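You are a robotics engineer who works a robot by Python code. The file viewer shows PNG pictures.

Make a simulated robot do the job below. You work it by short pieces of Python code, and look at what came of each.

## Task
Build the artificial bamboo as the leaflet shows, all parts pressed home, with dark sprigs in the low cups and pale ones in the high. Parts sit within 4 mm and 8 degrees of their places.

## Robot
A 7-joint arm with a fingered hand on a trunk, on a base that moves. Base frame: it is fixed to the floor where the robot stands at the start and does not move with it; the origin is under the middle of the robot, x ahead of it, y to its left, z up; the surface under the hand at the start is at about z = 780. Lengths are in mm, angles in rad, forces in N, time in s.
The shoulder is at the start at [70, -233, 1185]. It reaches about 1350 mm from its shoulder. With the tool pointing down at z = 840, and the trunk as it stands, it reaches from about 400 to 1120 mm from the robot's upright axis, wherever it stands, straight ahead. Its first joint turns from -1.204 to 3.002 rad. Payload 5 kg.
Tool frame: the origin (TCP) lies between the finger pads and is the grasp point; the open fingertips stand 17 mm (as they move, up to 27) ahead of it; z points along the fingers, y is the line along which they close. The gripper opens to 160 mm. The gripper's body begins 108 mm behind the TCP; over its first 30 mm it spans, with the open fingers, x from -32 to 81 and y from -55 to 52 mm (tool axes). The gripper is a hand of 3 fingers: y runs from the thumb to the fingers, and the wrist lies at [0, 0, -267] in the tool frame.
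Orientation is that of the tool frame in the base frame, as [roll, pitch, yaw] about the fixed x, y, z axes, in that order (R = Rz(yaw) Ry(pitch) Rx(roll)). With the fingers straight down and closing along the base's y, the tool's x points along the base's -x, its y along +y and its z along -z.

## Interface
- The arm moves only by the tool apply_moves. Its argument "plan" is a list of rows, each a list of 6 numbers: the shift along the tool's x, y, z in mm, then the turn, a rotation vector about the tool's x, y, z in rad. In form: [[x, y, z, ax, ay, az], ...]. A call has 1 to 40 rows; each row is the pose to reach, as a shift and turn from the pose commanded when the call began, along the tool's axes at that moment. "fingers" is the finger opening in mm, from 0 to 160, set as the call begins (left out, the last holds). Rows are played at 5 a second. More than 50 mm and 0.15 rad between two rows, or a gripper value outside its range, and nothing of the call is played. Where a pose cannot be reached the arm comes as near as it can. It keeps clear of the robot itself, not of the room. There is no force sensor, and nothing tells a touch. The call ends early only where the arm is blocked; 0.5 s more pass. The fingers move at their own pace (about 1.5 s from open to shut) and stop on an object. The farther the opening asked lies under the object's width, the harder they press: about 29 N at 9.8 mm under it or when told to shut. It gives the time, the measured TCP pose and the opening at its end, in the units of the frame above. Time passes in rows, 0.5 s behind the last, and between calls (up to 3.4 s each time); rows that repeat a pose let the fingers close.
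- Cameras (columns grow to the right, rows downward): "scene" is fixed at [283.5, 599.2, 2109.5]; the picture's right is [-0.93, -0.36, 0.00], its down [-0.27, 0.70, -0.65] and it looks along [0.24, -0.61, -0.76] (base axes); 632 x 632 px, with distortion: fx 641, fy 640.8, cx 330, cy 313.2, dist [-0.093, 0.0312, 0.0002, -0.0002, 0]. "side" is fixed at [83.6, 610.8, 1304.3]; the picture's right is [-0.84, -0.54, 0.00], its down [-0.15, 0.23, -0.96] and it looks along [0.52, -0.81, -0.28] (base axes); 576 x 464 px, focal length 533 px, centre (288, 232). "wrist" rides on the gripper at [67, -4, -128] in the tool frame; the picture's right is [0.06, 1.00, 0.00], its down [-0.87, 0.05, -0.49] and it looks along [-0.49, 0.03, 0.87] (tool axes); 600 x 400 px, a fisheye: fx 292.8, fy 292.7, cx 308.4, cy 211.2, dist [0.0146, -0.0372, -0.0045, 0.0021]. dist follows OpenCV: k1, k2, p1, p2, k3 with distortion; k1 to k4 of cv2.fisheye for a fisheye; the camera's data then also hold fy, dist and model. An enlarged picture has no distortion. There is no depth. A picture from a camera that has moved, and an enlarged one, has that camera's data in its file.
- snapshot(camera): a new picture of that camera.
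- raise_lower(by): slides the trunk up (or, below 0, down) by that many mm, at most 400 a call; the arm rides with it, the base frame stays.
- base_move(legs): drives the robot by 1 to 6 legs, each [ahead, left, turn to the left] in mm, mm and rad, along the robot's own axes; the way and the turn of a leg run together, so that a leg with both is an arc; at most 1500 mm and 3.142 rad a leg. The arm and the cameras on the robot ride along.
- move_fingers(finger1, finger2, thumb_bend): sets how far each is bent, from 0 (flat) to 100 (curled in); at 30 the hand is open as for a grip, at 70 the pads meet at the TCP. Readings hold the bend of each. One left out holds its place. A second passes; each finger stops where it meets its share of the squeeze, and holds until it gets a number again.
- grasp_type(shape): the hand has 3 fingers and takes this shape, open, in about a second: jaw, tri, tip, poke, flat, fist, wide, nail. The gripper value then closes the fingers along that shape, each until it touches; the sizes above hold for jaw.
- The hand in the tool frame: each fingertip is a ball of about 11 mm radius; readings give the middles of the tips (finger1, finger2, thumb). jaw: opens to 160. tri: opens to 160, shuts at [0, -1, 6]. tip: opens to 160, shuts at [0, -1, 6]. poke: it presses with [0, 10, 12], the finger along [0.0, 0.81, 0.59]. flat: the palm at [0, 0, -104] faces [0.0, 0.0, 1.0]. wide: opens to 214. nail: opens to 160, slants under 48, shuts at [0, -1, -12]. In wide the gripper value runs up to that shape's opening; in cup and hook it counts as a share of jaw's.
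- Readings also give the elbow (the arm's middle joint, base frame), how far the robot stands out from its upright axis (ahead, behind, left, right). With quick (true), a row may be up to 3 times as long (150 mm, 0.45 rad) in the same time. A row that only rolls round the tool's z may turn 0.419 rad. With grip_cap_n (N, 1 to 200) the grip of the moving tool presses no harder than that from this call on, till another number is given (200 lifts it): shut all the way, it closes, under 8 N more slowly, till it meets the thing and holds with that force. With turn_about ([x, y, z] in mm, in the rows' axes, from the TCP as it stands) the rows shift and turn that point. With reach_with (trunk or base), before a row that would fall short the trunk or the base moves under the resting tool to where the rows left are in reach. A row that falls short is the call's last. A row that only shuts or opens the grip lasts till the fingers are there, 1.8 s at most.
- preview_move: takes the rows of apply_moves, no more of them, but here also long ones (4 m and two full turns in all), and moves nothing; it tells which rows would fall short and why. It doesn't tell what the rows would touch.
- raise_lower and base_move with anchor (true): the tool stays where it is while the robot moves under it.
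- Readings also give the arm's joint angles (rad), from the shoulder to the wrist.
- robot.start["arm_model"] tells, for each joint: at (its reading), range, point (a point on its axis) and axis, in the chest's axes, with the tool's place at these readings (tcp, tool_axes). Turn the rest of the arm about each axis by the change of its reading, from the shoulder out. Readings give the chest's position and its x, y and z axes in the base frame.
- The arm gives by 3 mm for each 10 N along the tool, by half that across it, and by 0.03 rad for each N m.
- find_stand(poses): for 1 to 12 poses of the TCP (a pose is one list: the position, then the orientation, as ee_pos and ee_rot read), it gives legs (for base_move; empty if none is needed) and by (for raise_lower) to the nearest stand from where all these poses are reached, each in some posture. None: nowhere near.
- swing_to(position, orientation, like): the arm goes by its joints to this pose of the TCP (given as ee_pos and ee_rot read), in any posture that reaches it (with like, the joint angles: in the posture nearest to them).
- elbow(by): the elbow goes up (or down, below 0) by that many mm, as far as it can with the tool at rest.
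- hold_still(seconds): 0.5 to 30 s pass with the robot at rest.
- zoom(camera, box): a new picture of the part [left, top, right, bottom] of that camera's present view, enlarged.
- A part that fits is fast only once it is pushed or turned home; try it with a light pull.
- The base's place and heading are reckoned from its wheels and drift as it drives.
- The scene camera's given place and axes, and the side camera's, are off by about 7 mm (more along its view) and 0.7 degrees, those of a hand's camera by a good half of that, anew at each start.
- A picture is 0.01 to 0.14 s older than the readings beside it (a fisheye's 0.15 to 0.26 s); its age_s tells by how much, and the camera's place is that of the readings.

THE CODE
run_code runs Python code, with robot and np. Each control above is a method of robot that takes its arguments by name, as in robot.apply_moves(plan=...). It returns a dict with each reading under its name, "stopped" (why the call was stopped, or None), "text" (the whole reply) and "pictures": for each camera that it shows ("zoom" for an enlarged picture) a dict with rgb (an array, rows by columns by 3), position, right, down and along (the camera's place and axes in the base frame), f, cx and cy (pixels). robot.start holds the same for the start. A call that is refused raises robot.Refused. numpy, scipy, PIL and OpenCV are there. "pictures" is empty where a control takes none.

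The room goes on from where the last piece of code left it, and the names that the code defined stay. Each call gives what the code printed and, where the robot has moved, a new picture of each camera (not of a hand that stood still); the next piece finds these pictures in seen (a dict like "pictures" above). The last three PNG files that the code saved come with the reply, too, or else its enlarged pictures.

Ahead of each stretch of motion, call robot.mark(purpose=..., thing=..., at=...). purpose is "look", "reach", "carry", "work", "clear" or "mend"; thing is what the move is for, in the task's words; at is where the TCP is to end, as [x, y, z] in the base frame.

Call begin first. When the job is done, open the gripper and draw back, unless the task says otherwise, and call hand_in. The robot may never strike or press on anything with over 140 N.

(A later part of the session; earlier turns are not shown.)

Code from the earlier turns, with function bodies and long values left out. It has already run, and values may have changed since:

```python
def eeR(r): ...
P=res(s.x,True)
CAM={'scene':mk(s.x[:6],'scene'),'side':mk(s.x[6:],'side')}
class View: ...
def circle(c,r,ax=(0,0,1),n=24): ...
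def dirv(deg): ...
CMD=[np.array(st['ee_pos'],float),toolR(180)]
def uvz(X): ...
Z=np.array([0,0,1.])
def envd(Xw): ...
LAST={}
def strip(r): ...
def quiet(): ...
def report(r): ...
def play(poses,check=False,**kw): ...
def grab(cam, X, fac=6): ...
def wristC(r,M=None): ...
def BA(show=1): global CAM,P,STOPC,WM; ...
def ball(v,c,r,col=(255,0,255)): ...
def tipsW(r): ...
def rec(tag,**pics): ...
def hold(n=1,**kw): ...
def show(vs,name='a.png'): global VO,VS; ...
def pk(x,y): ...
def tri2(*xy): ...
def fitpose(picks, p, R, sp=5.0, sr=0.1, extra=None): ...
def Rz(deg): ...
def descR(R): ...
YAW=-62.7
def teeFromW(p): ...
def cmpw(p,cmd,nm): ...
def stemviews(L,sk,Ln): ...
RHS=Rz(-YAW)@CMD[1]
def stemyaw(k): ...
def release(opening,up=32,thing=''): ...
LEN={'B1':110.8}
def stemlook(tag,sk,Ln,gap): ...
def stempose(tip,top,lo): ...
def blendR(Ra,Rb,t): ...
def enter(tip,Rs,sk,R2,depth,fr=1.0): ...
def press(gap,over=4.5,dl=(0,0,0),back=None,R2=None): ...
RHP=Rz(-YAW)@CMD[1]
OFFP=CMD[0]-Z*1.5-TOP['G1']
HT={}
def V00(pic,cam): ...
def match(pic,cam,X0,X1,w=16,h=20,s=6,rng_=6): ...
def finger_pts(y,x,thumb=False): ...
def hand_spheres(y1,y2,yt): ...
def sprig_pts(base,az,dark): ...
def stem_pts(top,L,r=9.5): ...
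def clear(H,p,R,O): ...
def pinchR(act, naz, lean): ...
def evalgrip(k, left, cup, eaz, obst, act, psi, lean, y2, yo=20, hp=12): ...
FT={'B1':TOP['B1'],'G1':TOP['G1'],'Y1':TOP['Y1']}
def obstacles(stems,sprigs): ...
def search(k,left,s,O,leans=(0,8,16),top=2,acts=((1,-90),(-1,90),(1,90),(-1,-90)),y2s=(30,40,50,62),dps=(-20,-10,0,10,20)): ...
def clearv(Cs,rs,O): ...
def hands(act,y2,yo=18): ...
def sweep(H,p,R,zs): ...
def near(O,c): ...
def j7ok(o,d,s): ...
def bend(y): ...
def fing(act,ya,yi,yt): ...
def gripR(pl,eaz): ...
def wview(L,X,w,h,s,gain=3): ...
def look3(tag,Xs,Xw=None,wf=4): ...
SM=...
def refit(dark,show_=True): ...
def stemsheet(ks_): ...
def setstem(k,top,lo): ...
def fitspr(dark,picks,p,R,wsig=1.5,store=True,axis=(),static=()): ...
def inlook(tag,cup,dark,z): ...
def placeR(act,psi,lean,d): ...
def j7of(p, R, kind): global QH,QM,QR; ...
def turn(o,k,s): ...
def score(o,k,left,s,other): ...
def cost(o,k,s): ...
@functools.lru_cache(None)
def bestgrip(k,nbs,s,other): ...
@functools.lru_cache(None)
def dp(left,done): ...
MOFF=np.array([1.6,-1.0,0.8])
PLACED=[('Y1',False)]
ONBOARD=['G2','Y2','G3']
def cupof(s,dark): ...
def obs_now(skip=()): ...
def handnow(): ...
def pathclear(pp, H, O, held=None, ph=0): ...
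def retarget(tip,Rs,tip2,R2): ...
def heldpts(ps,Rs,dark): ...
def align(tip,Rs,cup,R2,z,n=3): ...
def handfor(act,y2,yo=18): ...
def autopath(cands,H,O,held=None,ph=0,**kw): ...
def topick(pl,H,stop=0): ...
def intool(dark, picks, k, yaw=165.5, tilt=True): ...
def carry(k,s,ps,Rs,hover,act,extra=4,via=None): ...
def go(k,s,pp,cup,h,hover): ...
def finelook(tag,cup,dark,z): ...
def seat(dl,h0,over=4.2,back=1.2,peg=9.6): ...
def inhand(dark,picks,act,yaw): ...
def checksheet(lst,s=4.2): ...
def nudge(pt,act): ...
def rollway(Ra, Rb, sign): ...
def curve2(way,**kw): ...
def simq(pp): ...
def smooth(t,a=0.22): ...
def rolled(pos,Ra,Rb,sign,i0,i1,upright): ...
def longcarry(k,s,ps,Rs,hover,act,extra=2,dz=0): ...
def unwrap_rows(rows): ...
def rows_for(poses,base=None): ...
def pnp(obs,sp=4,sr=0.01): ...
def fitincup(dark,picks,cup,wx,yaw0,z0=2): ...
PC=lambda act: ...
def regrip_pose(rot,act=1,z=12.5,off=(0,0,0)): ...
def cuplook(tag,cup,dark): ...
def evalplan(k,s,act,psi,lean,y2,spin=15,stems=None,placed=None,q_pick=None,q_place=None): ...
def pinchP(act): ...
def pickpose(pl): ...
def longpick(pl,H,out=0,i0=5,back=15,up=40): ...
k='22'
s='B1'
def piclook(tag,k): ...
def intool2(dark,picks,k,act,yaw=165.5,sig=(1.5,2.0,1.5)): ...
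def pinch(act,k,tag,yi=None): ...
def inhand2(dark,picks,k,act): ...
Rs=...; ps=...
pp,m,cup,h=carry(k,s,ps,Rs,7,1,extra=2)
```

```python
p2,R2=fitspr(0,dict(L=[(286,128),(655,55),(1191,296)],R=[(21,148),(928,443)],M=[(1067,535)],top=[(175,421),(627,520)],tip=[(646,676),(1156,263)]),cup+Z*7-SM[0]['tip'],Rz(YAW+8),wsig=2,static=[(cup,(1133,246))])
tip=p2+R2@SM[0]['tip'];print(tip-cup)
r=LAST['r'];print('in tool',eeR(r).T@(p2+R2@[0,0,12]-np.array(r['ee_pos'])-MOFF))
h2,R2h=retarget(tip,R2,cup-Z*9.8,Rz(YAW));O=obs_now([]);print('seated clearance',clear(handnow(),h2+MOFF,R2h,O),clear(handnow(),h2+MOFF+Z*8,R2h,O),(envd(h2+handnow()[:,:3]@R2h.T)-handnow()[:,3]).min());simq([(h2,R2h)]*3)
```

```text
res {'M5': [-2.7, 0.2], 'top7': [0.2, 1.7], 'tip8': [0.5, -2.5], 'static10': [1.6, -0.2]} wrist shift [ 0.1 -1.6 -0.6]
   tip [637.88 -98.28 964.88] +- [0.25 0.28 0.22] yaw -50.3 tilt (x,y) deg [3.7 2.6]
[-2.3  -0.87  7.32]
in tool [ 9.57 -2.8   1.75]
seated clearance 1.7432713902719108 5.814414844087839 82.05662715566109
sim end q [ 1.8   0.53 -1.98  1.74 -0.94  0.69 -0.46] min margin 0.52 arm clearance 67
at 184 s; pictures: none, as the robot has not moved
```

```python
play(align(tip,R2,cup,Rz(YAW),2.6,4))
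L=finelook('fine'+k,cup,0,2.6)
```

```text
t 184.9 pos [638.2, -90.5, 986.6] -cmd [-0.7 -0.8 -0.4] mrad [-2.  1.  4.] gap 9.2 q [ 1.82  0.54 -1.97  1.75 -0.95  0.7  -0.45] elbow [ 404.  510. 1418.] chest z 1307.5
at 185 s; pictures: scene, wrist, side, a.png
```

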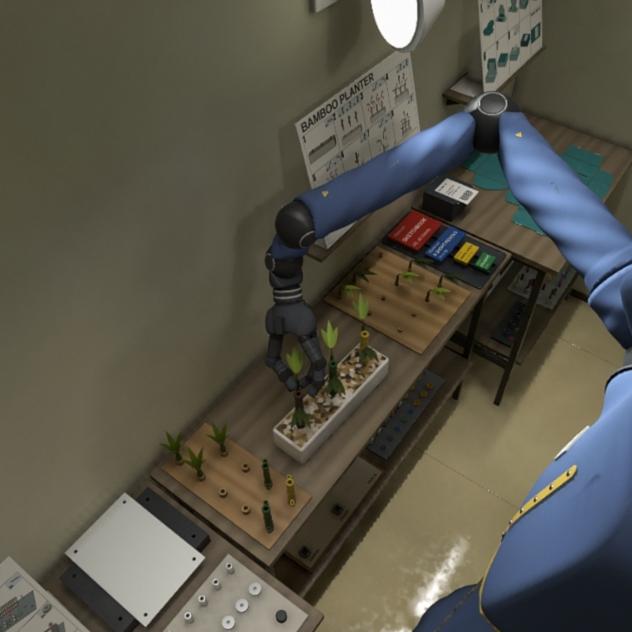

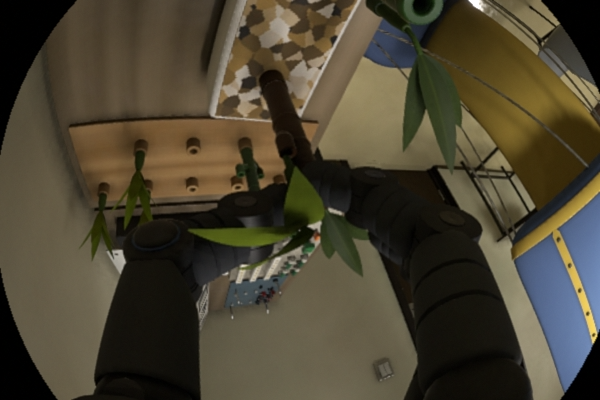

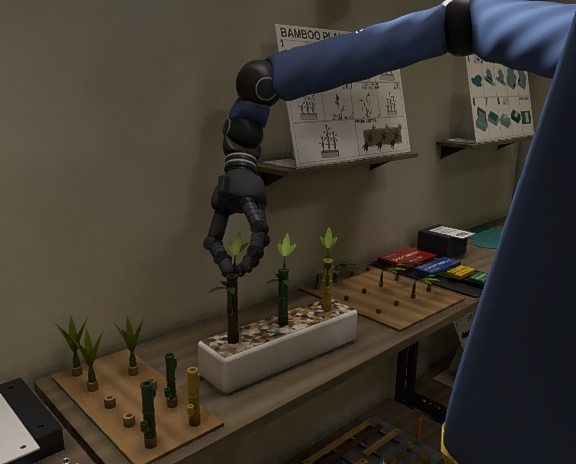

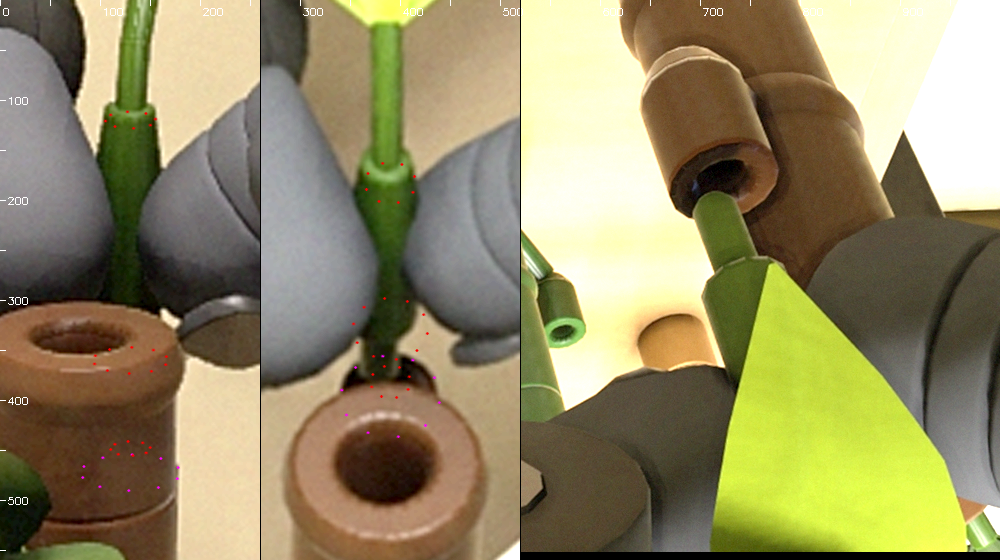

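```python
c_=tri2((388,391),(723,181));t_=tri2((381,364),(716,208));print(t_-c_)
```

```text
tri [640.56 -97.89 957.5 ] res mm [0.09, 0.09]
   tri [641.88 -98.48 960.76] res mm [0.11, 0.11]
[ 1.32 -0.59  3.26]
at 185 s; pictures: none, as the robot has not moved
```

```python
robot.mark(purpose='work',thing='pale sprig',at=[float(x) for x in CMD[0]-Z*13])
r=seat((-1.3,0.25),3.6,over=4.2,back=0.6)
L=finelook('pr'+k,cup,0,-9.7)
```

```text
t 187.5 pos [639.0, -90.0, 974.8] -cmd [ 1.4 -0.6  0.4] mrad [ 1. -3.  3.] gap 9.2 q [ 1.82  0.54 -1.99  1.75 -0.94  0.69 -0.45] elbow [ 405.  510. 1415.] chest z 1305.3 
[[15.0, 7.1, 3.5], [-14.8, 46.2, 7.4], [0.0, -10.1, 5.3]]
at 187 s; pictures: scene, wrist, side, a.png
```

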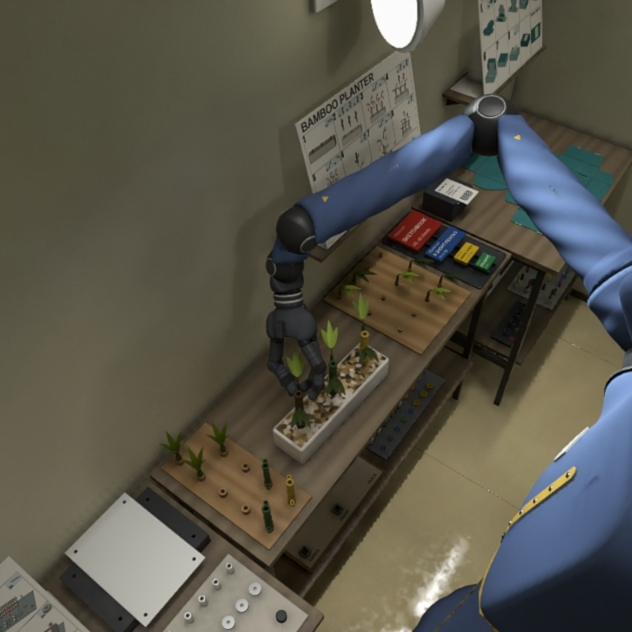

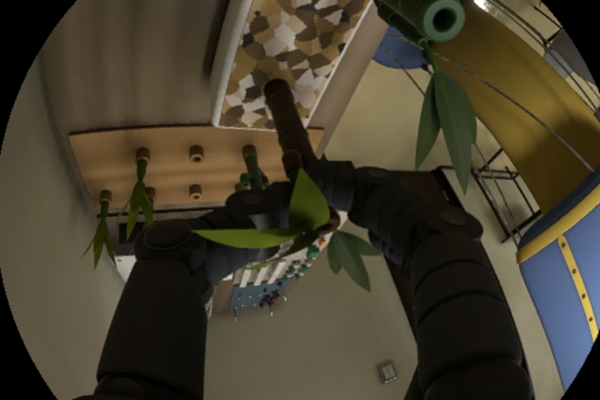

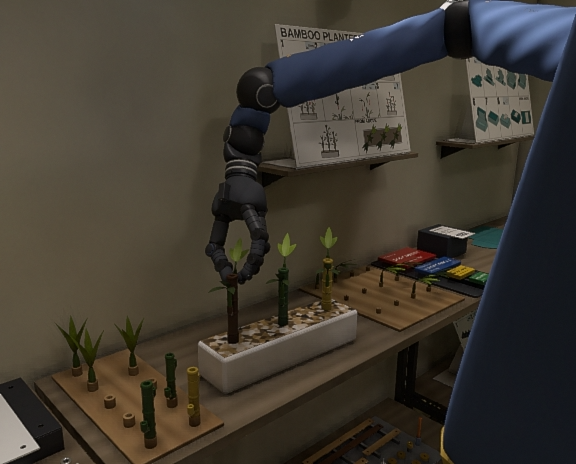

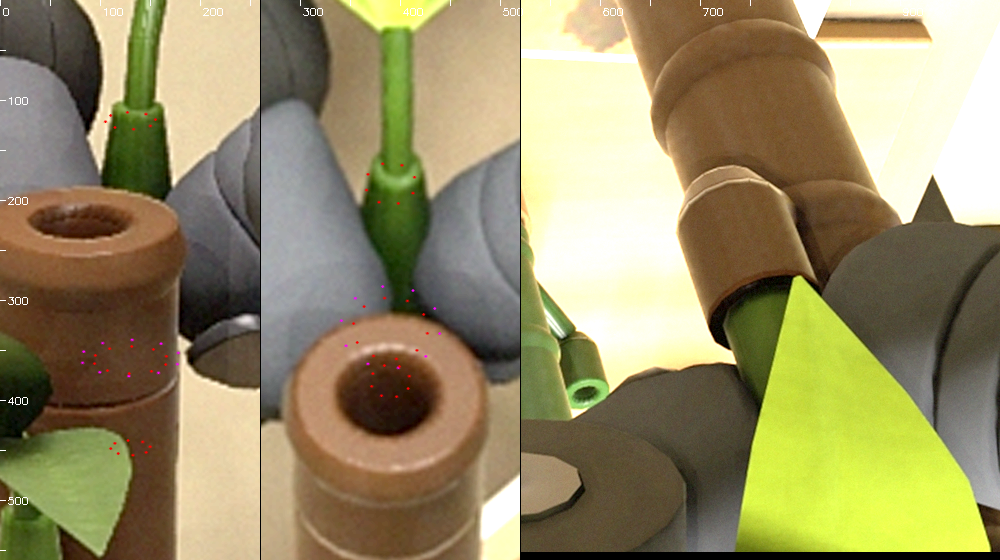

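```python
def posecheck(cup,dark,s=6.5):
    e=dirv(YAW+180*dark);X=cup+Z*42+e*26;vs=[]
    for cam in('side','scene'):
        v=View(grab(cam,X),CAM[cam],X,62,112,s,gain=3.2);v.dots(np.array([cup+Rz(YAW+180*dark)@SM[dark][n_] for n_ in('L','R','M','top','sh')]),(255,0,0),1.3);vs.append(v)
    pic=grab('wrist',cup,6);vs.append(View(pic,wristC(LAST['r']),cup,26,34,20,gain=5,up=eeR(LAST['r'])[:,0]))
    show(vs)
posecheck(cup,0)
```

```text
at 187 s; pictures: a.png
```

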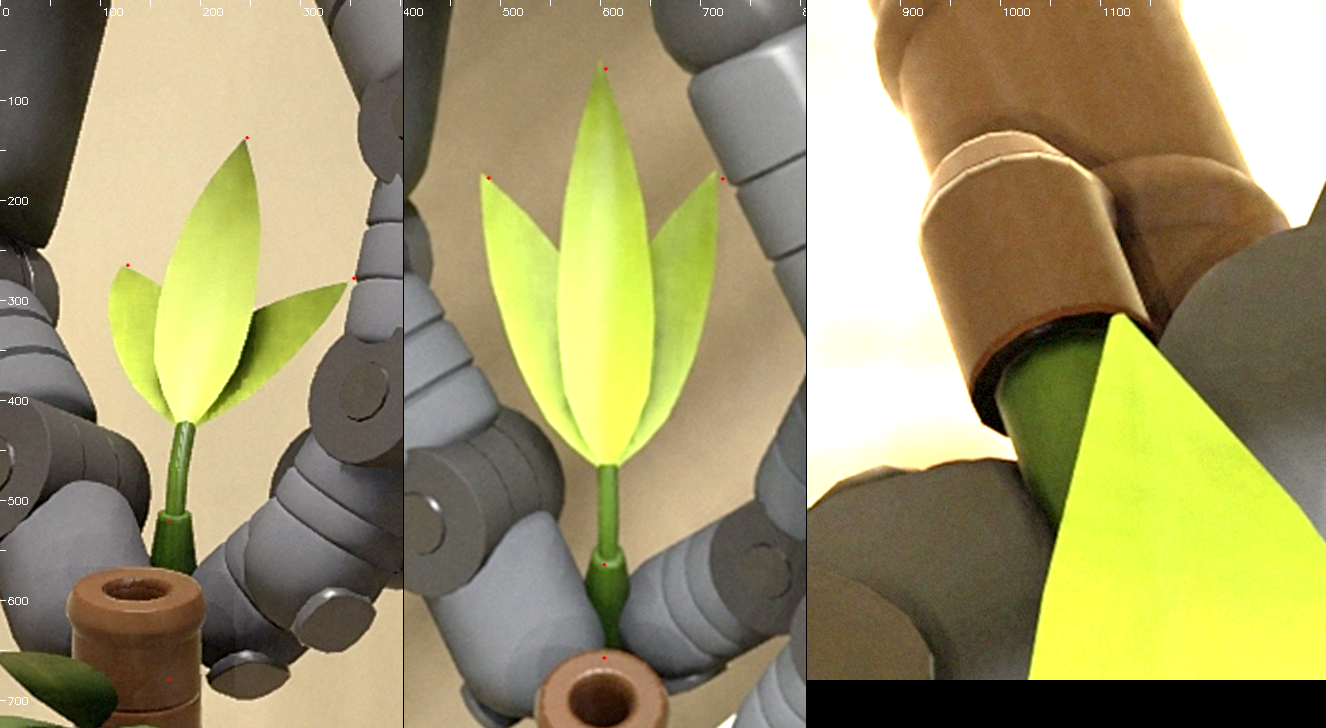

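```python
PLACED.append(('B1',0))
robot.mark(purpose='clear',thing='pale sprig',at=[float(x) for x in CMD[0]])
r=fing(1,18,None,18)
posecheck(cup,0)
print(P,LEN,FT,RHS,RHP,OFFP)
```

```text
tips [[14.9, 19.1, 5.8], [-14.8, 46.2, 7.4], [0.2, -19.6, 5.9]] [66.0, 52.0, 67.0] 27.3 None
{'sockB': array([629.53, -75.74, 871.19]), 'sockG': array([ 594.87, -185.46,  871.05]), 'sockY': array([ 559.7 , -294.79,  871.06]), 'B1': array([734.74, 114.92, 916.97]), 'Y1': array([670.69, 131.08, 896.86]), 'G1': array([716.14,  41.59, 903.17]), 'G2': array([607.13, 147.44, 892.56]), 'G3': array([652.27,  57.75, 882.72]), 'Y2': array([588.33,  73.59, 884.87]), 'B1l': array([722.49, 135.65, 869.68]), 'Y1l': array([659.09, 151.6 , 849.14]), 'G1l': array([704.08,  61.75, 855.59]), 'G2l': array([594.23, 168.56, 846.27]), 'G3l': array([640.25,  78.  , 835.42]), 'Y2l': array([576.31,  94.01, 837.13]), 'p1': array([680.1 , -46.42, 854.1 ]), 'p2': array([606.17, -22.72, 854.08]), 'p3': array([ 509.71, -325.21,  854.25]), 'p4': array([ 583.44, -349.68,  854.26]), 'sb1': array([ 751.96, -500.3 ,  788.8 ]), 'sb2': array([ 443.52, -418.41,  788.92]), 'sb3': array([ 375.82, -678.11,  788.82]), 'tb1': array([898.99, 109.8 , 788.77]), 'tb2': array([553.1 ,  45.55, 788.89]), 'c1a': array([884.77, 101.76, 895.43]), 'c1b': array([887.27,  67.25, 895.27]), 'c1c': array([855.16,  54.58, 895.52]), 'c3a': array([802.47,  44.3 , 894.92]), 'c3b': array([804.37,  10.25, 895.54]), 'c3c': array([772.94,  -3.2 , 894.92]), 'book1': array([ 659.89, -794.26,  810.12]), 'book2': array([ 621.61, -931.68,  812.69]), 'blue2': array([ 445.01, -894.02,  809.21]), 'f1': array([ 480.02, -560.88, 1042.87]), 'f2': array([ 450.6 , -562.03, 1042.11]), 'L1': array([ 738.03, -387.52, 1389.47]), 'L2': array([ 638.96, -776.17, 1389.63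]), 'L3': array([ 577.47, -759.75, 1135.01]), 'L4': array([ 676.51, -371.99, 1135.07]), 'shelf_fl': array([ 679.22, -331.58, 1122.75]), 'shelf_bl': array([ 803.69, -363.72, 1122.67]), 'top_l': array([ 748.15, -381.19, 1418.65]), 'B1h': array([745.07,  96.17, 900.  ]), 'Y1h': array([683.23, 110.96, 874.93]), 'G1h': array([ 901.75, -200.98,  407.46]), 'G2h': array([619.52, 126.67, 869.42]), 'G3h': array([664.67,  36.57, 858.8 ]), 'Y2h': array([600.85,  52.72, 861.19]), 't00L': array([ 463.24, -437.93,  848.65]), 't00R': array([ 454.11, -473.48,  848.55]), 'q00L': array([ 463.31, -438.24,  848.3 ]), 'q00R': array([ 454.22, -472.42,  849.17]), 'q00M': array([ 452.71, -453.88,  869.24])} {'B1': 110.8, 'G1': np.float64(97.0006879606442), 'Y1': 91.0, 'G2': np.float64(86.39090215914007), 'Y2': np.float64(78.7008057574983), 'G3': np.float64(76.54862355709292)} {'B1': array([629.35, -75.99, 981.15]), 'G1': array([ 594.82, -185.95,  966.81]), 'Y1': array([ 559.61, -294.54,  961.69]), 'G2': array([ 594.86, -185.62, 1053.88]), 'Y2': array([ 560.01, -295.33, 1040.19]), 'G3': array([ 594.86, -185.62, 1130.43])} [[-0.9  -0.43 -0.03]
 [-0.43  0.9   0.06]
 [ 0.    0.06 -1.  ]] [[-0.88 -0.47 -0.06]
 [-0.47  0.88  0.1 ]
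 [ 0.01  0.11 -0.99]] [-4.4  -5.56 -7.56]
at 189 s; pictures: scene, wrist, side, a.png
```

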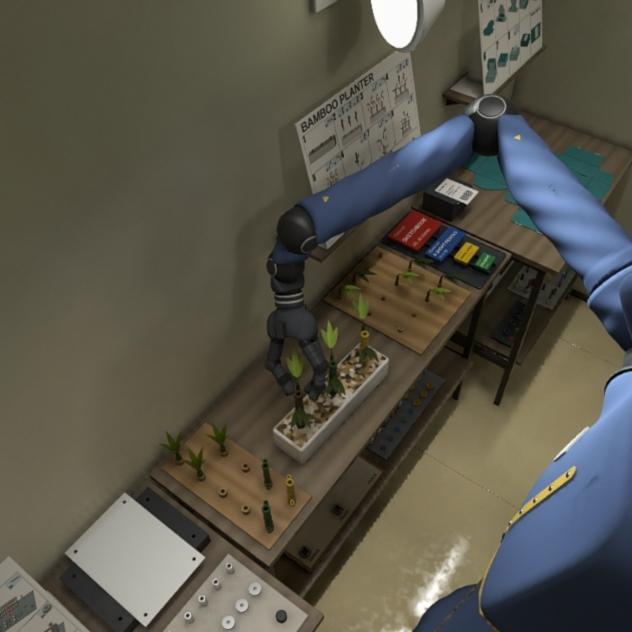

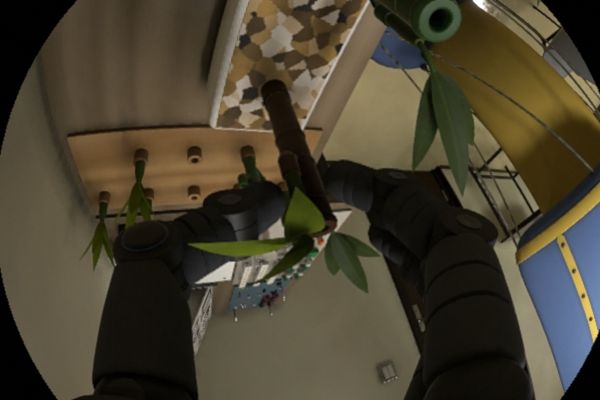

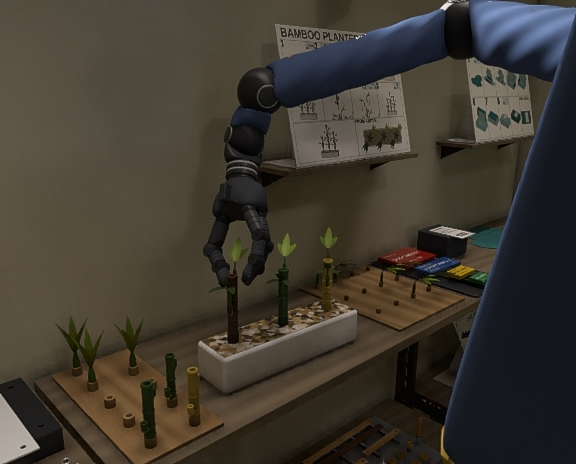

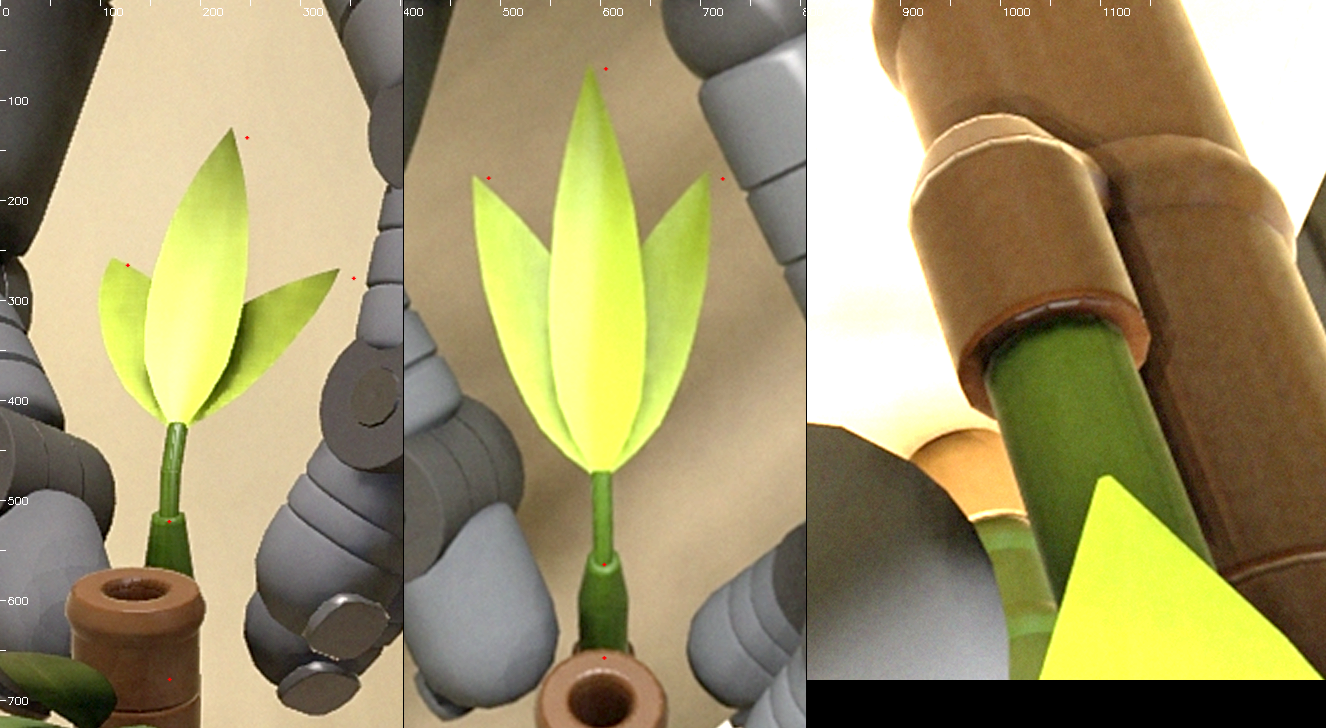

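```python
vs=[]
for k_ in('G2','Y2','G3'):
    X=P[k_]-Z*38
    for cam in('side','scene'):
        v=View(grab(cam,X),CAM[cam],X,42,110,6.5,gain=3.2);v.circ(P[k_],5.6,(0,255,255),n=12).circ(P[k_+'l'],3.4,(0,255,255),n=8).circ(P[k_+'h'],3.4,(255,0,255),n=8);vs.append(v)
show(vs)
k='G2';Rg=Rz(-59.7)@RHS;g=P[k]-Rg@[0,2.5,-5];H=hand_spheres(33.5,33.5,34.5);O=obs_now([k]);c=CMD[0].copy();R=CMD[1]
cands=[]
for up in(70,85):
    for fr in(0.3,0.6):
        way=[(c+Z*up,R),(np.r_[(c[:2]*0.55+g[:2]*0.45),c[2]+up+5],blendR(R,Rg,fr)),(g+Z*60,Rg),(g,Rg)];cands.append((way,[35,50,30]))
pp,m=autopath(cands,H,O,v0=3,vend=3);simq(pp);print([round(clear(H,p+MOFF,R_,O),1) for p,R_ in pp]);print(robot.preview_move(plan=rows_for(pp))['text'])
```

```text
rows 28 hand 8.9 at 0 env 83 at 0
sim end q [ 1.68  0.04 -1.83  1.84 -1.25  0.01  2.13] min margin 0.18 arm clearance 72
[12.0, 14.6, 21.7, 32.1, 37.3, 46.8, 50.5, 44.3, 39.5, 38.0, 38.7, 40.4, 41.2, 35.8, 29.7, 25.6, 22.0, 22.4, 19.6, 26.9, 39.0, 49.6, 53.6, 51.7, 41.9, 29.9, 24.3, 20.4]
every row is in reach
fingertips at the last pose, as now bent (base frame): [[604.0, 170.0, 883.0], [644.0, 175.0, 883.0], [595.0, 129.0, 880.0]]
at 189 s; pictures: scene, wrist, side, a.png
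```

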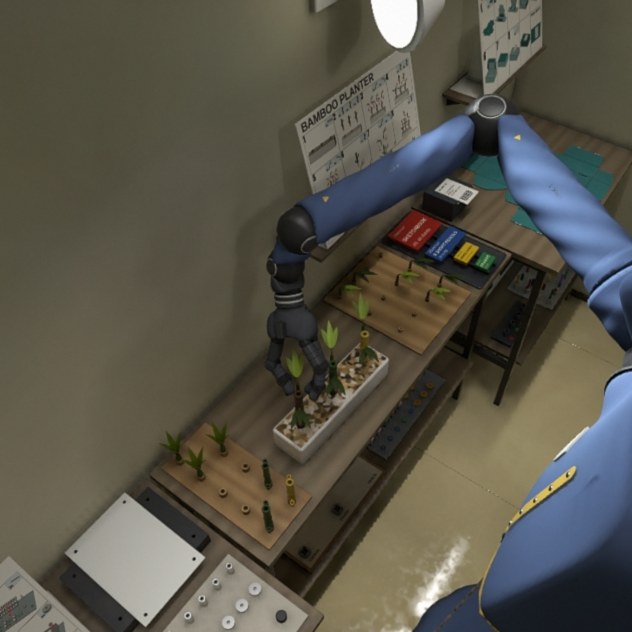

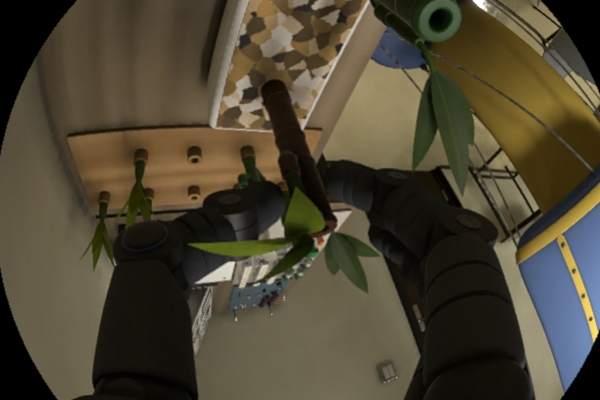

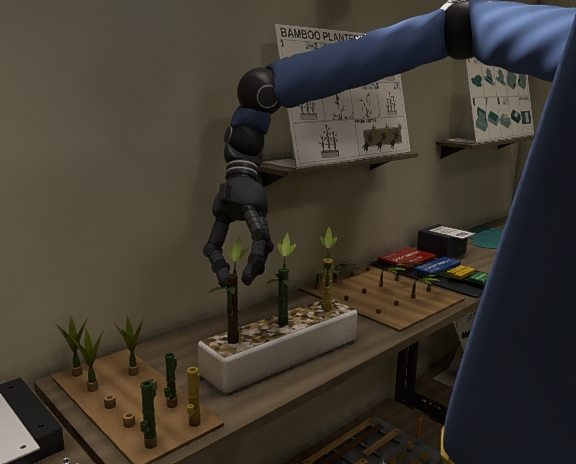

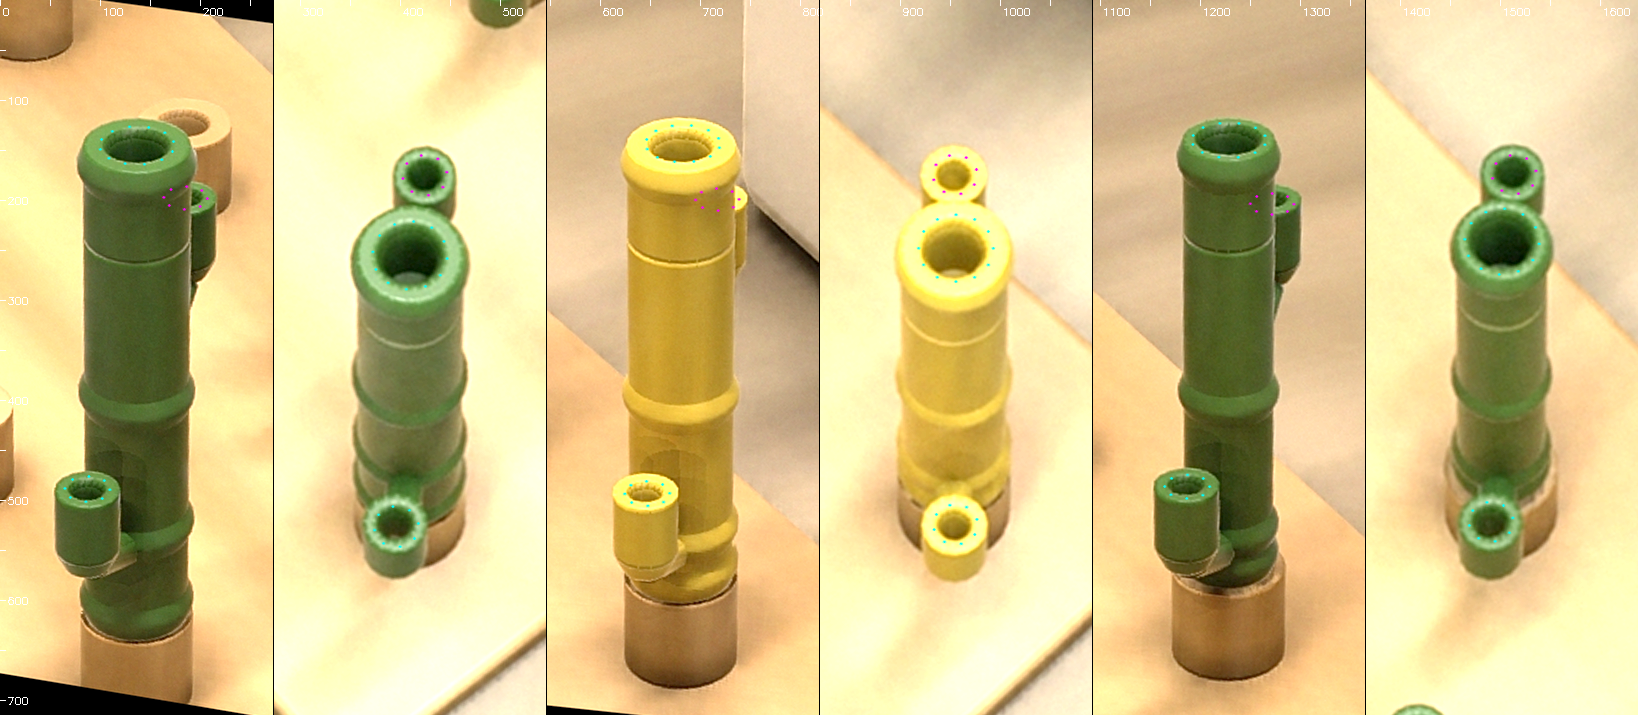

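```python
robot.mark(purpose='reach',thing='middle green stem',at=[float(x) for x in g])
r=play(pp,check=True,fingers=45);print(r['fingertips'])
def griplook(tag,X):
    L=look3(tag,X,X,3);r=LAST['r'];T=np.array(r['ee_pos'])+np.array(r['fingertips'])@eeR(r).T
    vs=[View(L['side'],CAM['side'],X,90,80,6,gain=3),View(L['scene'],CAM['scene'],X,90,80,6,gain=3),wview(L,X,90,80,6,3)]
    for t in T+MOFF:
        for v in vs[:2]: v.dots(circle(t,10,t-v.C[0],14),(255,0,255),0.8)
    show(vs);return L
L=griplook('pre'+k,P[k]-Z*12)
```

```text
t 194.6 pos [605.8, 146.3, 888.1] -cmd [-0.1  0.7  0.7] mrad [4. 4. 7.] gap 45.7 q [ 1.74  0.03 -1.87  1.86 -1.19  0.04  2.15] elbow [ 126.  582. 1386.] chest z 1302.9 
[[15.7, 33.0, 5.8], [-15.0, 33.4, 6.1], [0.5, -34.2, 4.9]]
at 195 s; pictures: scene, wrist, side, a.png
```

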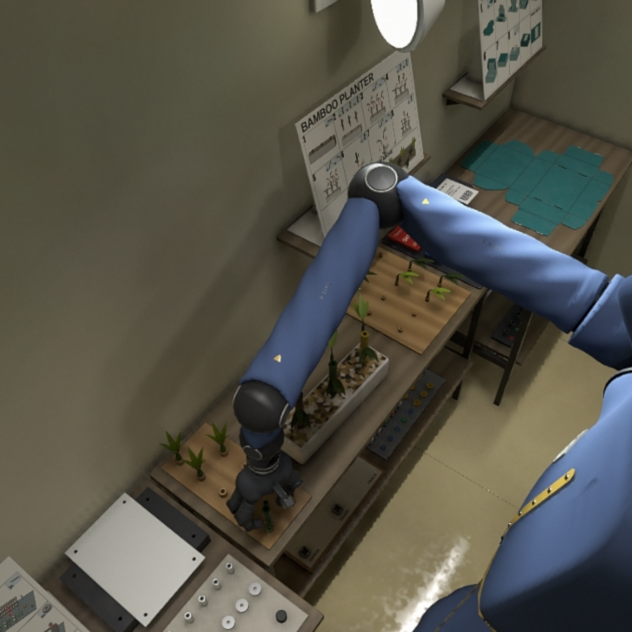

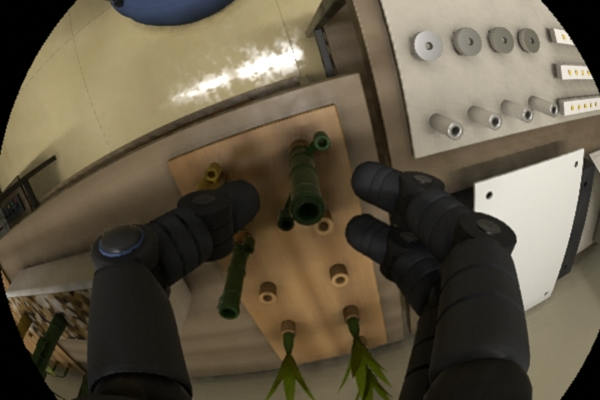

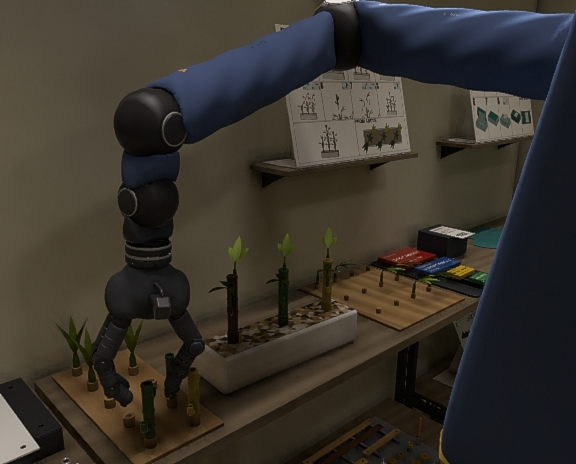

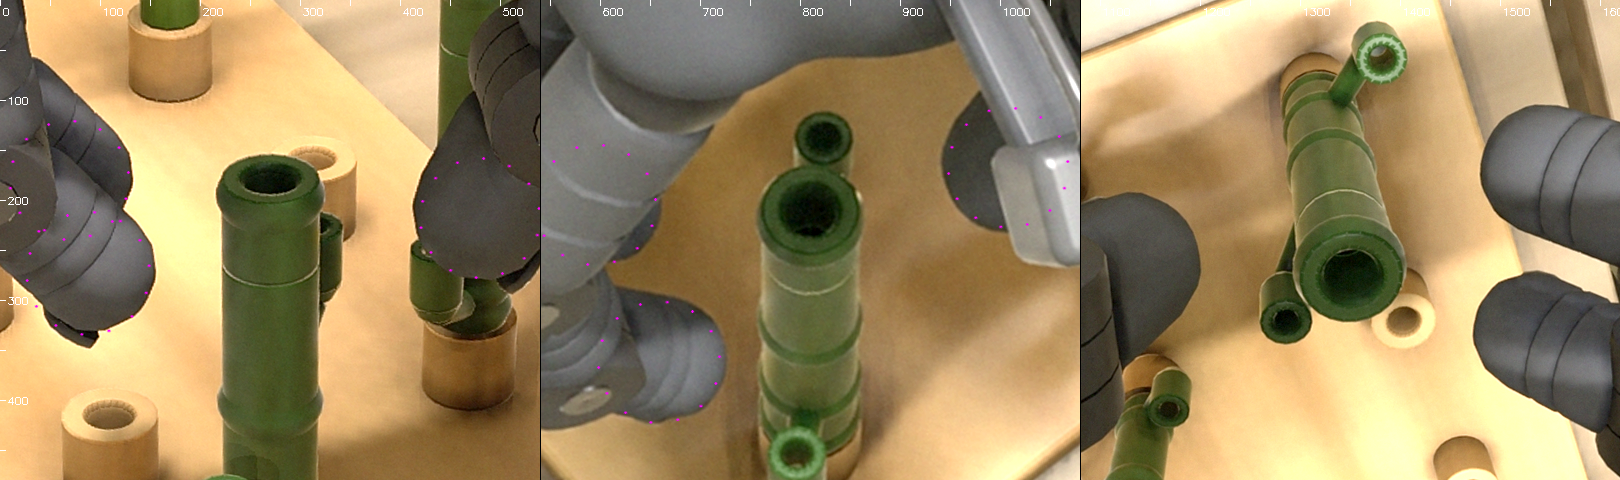

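```python
r=hold(1,fingers=0,grip_cap_n=15);print(r['fingertips'])
L=griplook('grip'+k,P[k]-Z*12)
```

```text
t 196.9 pos [605.2, 146.9, 887.7] -cmd [-0.7  1.3  0.3] mrad [3. 2. 7.] gap 5.8 q [ 1.74  0.03 -1.87  1.86 -1.19  0.04  2.15] elbow [ 125.  582. 1384.] chest z 1302.8 
[[15.0, 11.7, 5.1], [-15.3, 7.3, 5.1], [0.0, -13.8, 3.9]]
at 197 s; pictures: scene, wrist, side, a.png
```

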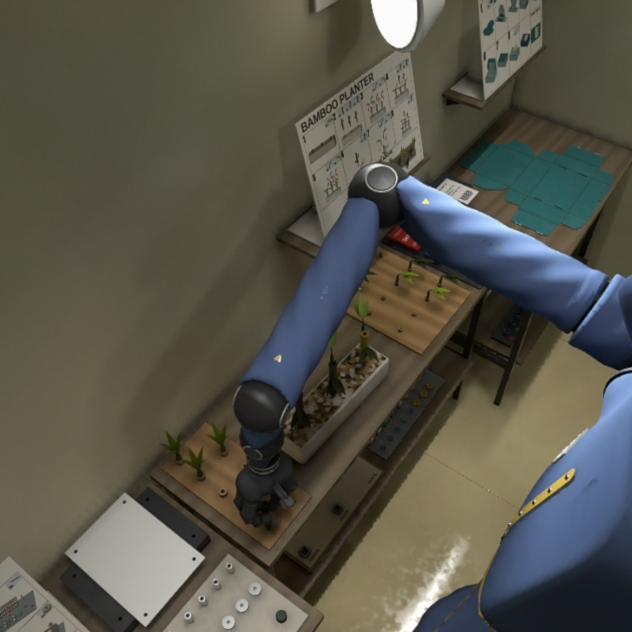

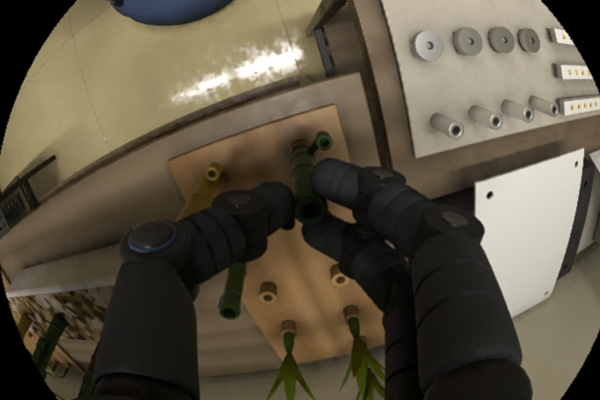

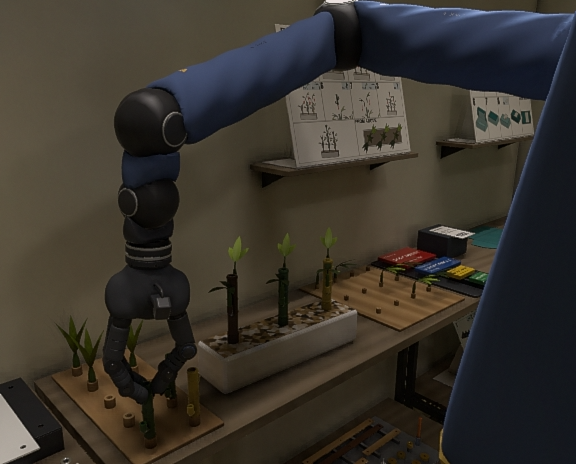

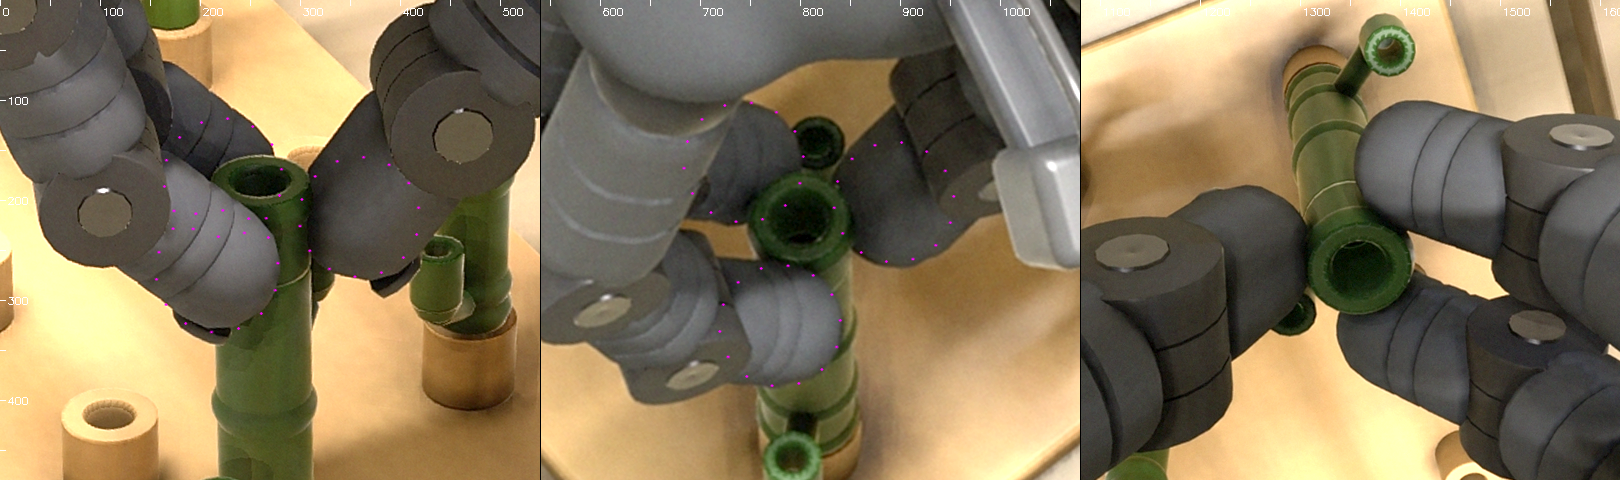

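```python
top=tri2((261,180),(799,215));lo=tri2((796,458),(796,458)) if False else None
r=LAST['r'];print('top in tool',eeR(r).T@(top-np.array(r['ee_pos'])-MOFF))
def stemcarry(k,sk,hover,zc,Rp=None,h=None):
    Ln=LEN[k];Rp=Rz(YAW)@RHP if Rp is None else Rp;h=sk+Z*(Ln+12.5+hover)+OFFP if h is None else h
    c=CMD[0].copy();R=CMD[1];H=handnow();O=obs_now([k])
    A=np.vstack([stem_pts(P[k],Ln,8.5),[np.r_[P[k]-Z*(Ln+z),4] for z in(0,5,9)]]);held=np.c_[(A[:,:3]-c-MOFF)@R,A[:,3]]
    cands=[]
    for dz_ in(0,15):
        for f0 in(0.05,0.2):
            way=[(c+Z*30,R),(np.r_[c[:2]+(h-c)[:2]*f0,zc+dz_-5],blendR(R,Rp,0.3)),(np.r_[h[:2],zc+dz_],Rp),(h,Rp)];cands.append((way,[20,90,45]))
    pp,m=autopath(cands,H,O,held,5,v0=3,vend=3);simq(pp);print([round(clear(held,p+MOFF,R_,O),1) for p,R_ in pp]);return pp,h
sk=FT['G1'];pp,h=stemcarry('G2',sk,6,1128);print(h,robot.preview_move(plan=rows_for(pp))['text'])
```

```text
tri [608.   148.97 892.36] res mm [0.26, 0.25]
top in tool [ 0.74  3.45 -3.64]
rows 18 hand 33.2 at 0 env 134 at 17 held 27.9 at 15
sim end q [ 1.96  0.68 -1.82  2.08 -1.31  0.25  1.75] min margin 0.12 arm clearance 61
[45.9, 45.4, 47.5, 43.0, 55.7, 76.6, 61.7, 42.2, 32.8, 44.1, 55.3, 52.3, 54.5, 56.7, 37.3, 18.4, 5.7, -0.1]
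[ 590.42 -191.51 1064.14] every row is in reach
fingertips at the last pose, as now bent (base frame): [[585.0, -173.0, 1061.0], [607.0, -194.0, 1060.0], [583.0, -203.0, 1059.0]]
at 197 s; pictures: scene, wrist, side
```

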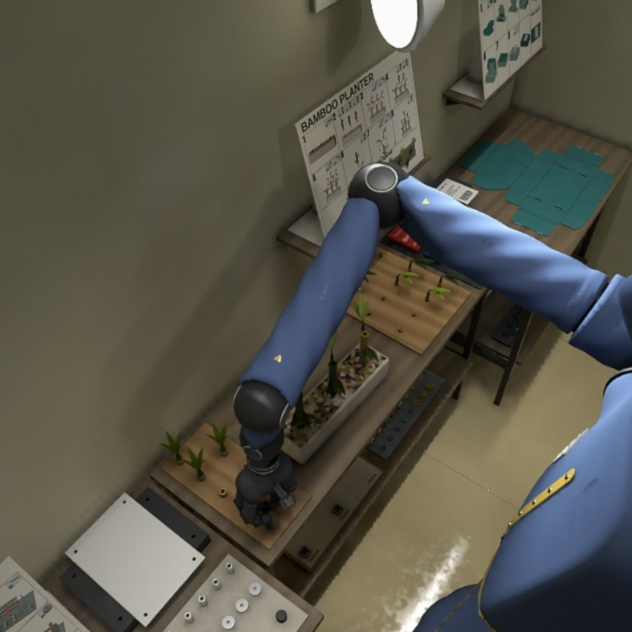

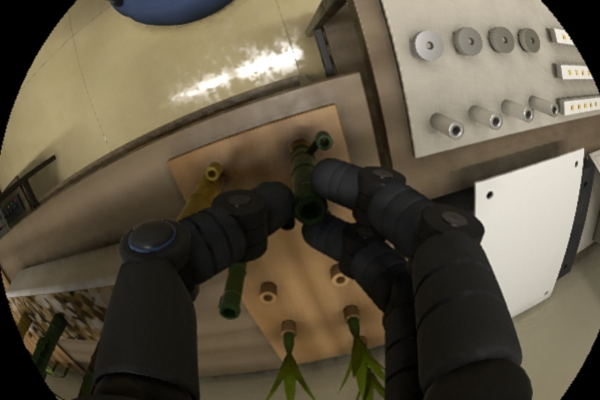

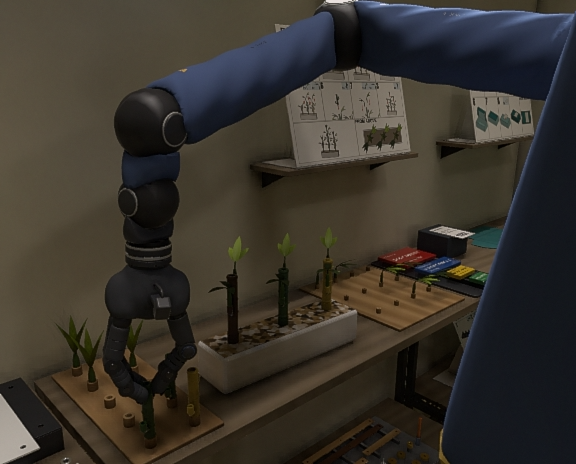

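```python
pp,h=stemcarry('G2',sk,9.5,1130)
robot.mark(purpose='carry',thing='middle green stem',at=[float(x) for x in h-Z*18])
r=play(pp,check=True);print(r['fingertips']);ONBOARD.remove('G2')
stemlook('hovG2',sk,LEN['G2'],19)
```

```text
rows 18 hand 33.2 at 0 env 136 at 17 held 31.3 at 15
sim end q [ 1.96  0.68 -1.81  2.08 -1.31  0.26  1.75] min margin 0.12 arm clearance 61
[45.9, 45.4, 47.6, 43.2, 55.8, 77.4, 63.2, 44.3, 34.7, 45.0, 56.8, 53.7, 55.3, 58.7, 40.8, 21.9, 9.2, 3.4]
t 200.9 pos [589.0, -191.4, 1068.4] -cmd [-1.4  0.1  0.8] mrad [1. 5. 5.] gap 2.8 q [ 2.08  0.64 -1.97  2.09 -1.19  0.3   1.78] elbow [ 451.  441. 1525.] chest z 1304.1 
[[15.3, 11.7, 5.5], [-14.9, 7.2, 5.3], [0.3, -13.0, 3.6]]
at 201 s; pictures: scene, wrist, side, a.png
```

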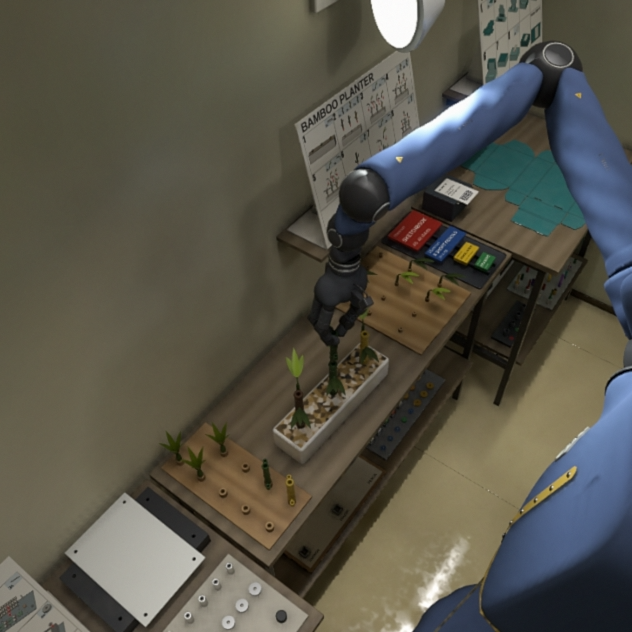

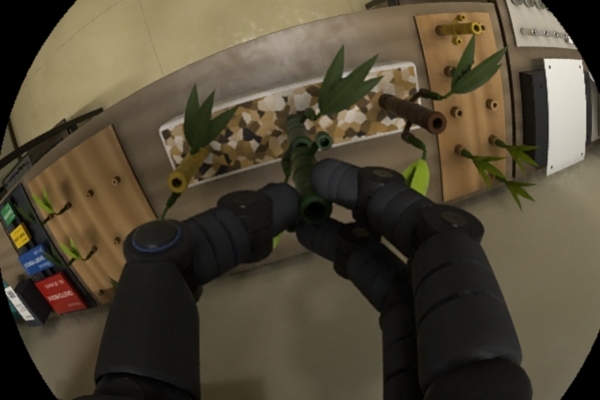

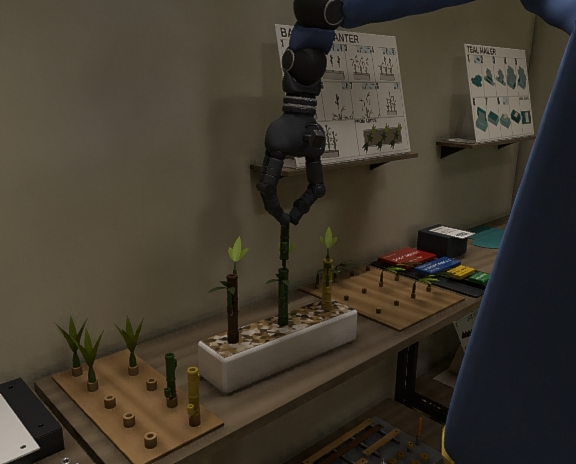

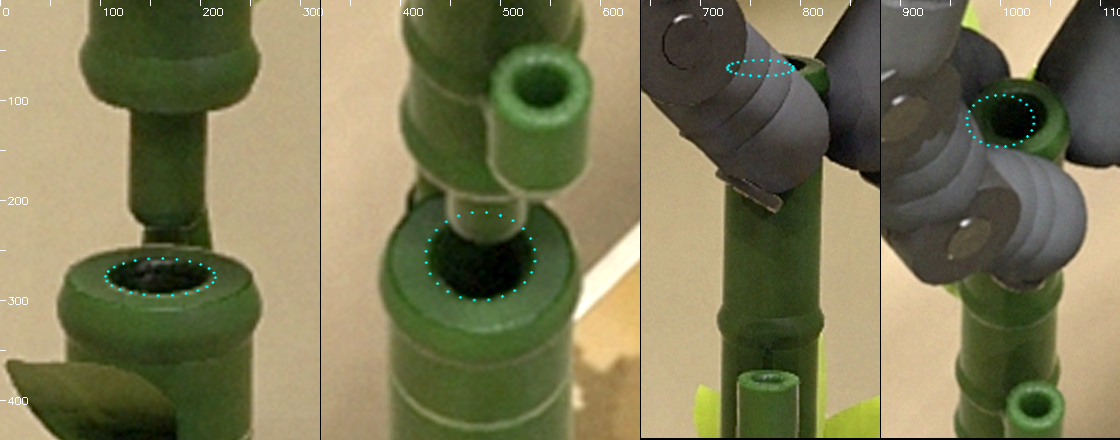

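```python
sk_=tri2((160,277),(481,256));tip=tri2((167,218),(487,215));top=tri2((775,64),(1015,119));lo=tri2((769,379),(541,79))
Rs=stempose(tip,top,lo);print(tip-sk_,top-lo)
```

```text
tri [ 594.76 -185.93  966.78] res mm [0.05, 0.05]
   tri [ 594.42 -186.7   972.88] res mm [0.05, 0.05]
   tri [ 592.37 -186.61 1072.97] res mm [0.06, 0.06]
   tri [ 581.12 -167.6  1025.3 ] res mm [0.03, 0.03]
   length 100.1 yaw -57.3 tilt (x,y) deg [-1.2  0. ]
[-0.34 -0.77  6.11] [ 11.25 -19.02  47.68]
at 201 s; pictures: none, as the robot has not moved
```

```python
robot.mark(purpose='work',thing='middle green stem',at=[float(x) for x in CMD[0]-Z*19])
# the hand stands 1.4 mm short of its aim in x; it tends to catch up as it moves
tip2=tip+[0.7,0,-0.3]
P_=[retarget(tip2,Rs,np.r_[(tip2+(sk_-tip2)*a)[:2],sk_[2]+z],blendR(Rs,Rz(YAW),b)) for z,a,b in((4.6,.6,.3),(2.6,1,.7),(0.5,1,1),(-2,1,1),(-4.5,1,1),(-7,1,1))]
r=play(P_);print(r['fingertips'])
stemlook('inG2',sk,LEN['G2'],5.5)
```

```text
t 202.4 pos [592.1, -191.8, 1055.3] -cmd [ 0.6 -1.1  0.4] mrad [-0. -3.  4.] gap 2.8 q [ 2.06  0.64 -1.97  2.09 -1.19  0.28  1.87] elbow [ 455.  445. 1511.] chest z 1304.1 
[[15.3, 11.7, 5.5], [-14.9, 7.2, 5.3], [0.3, -13.0, 3.6]]
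at 202 s; pictures: scene, wrist, side, a.png
```

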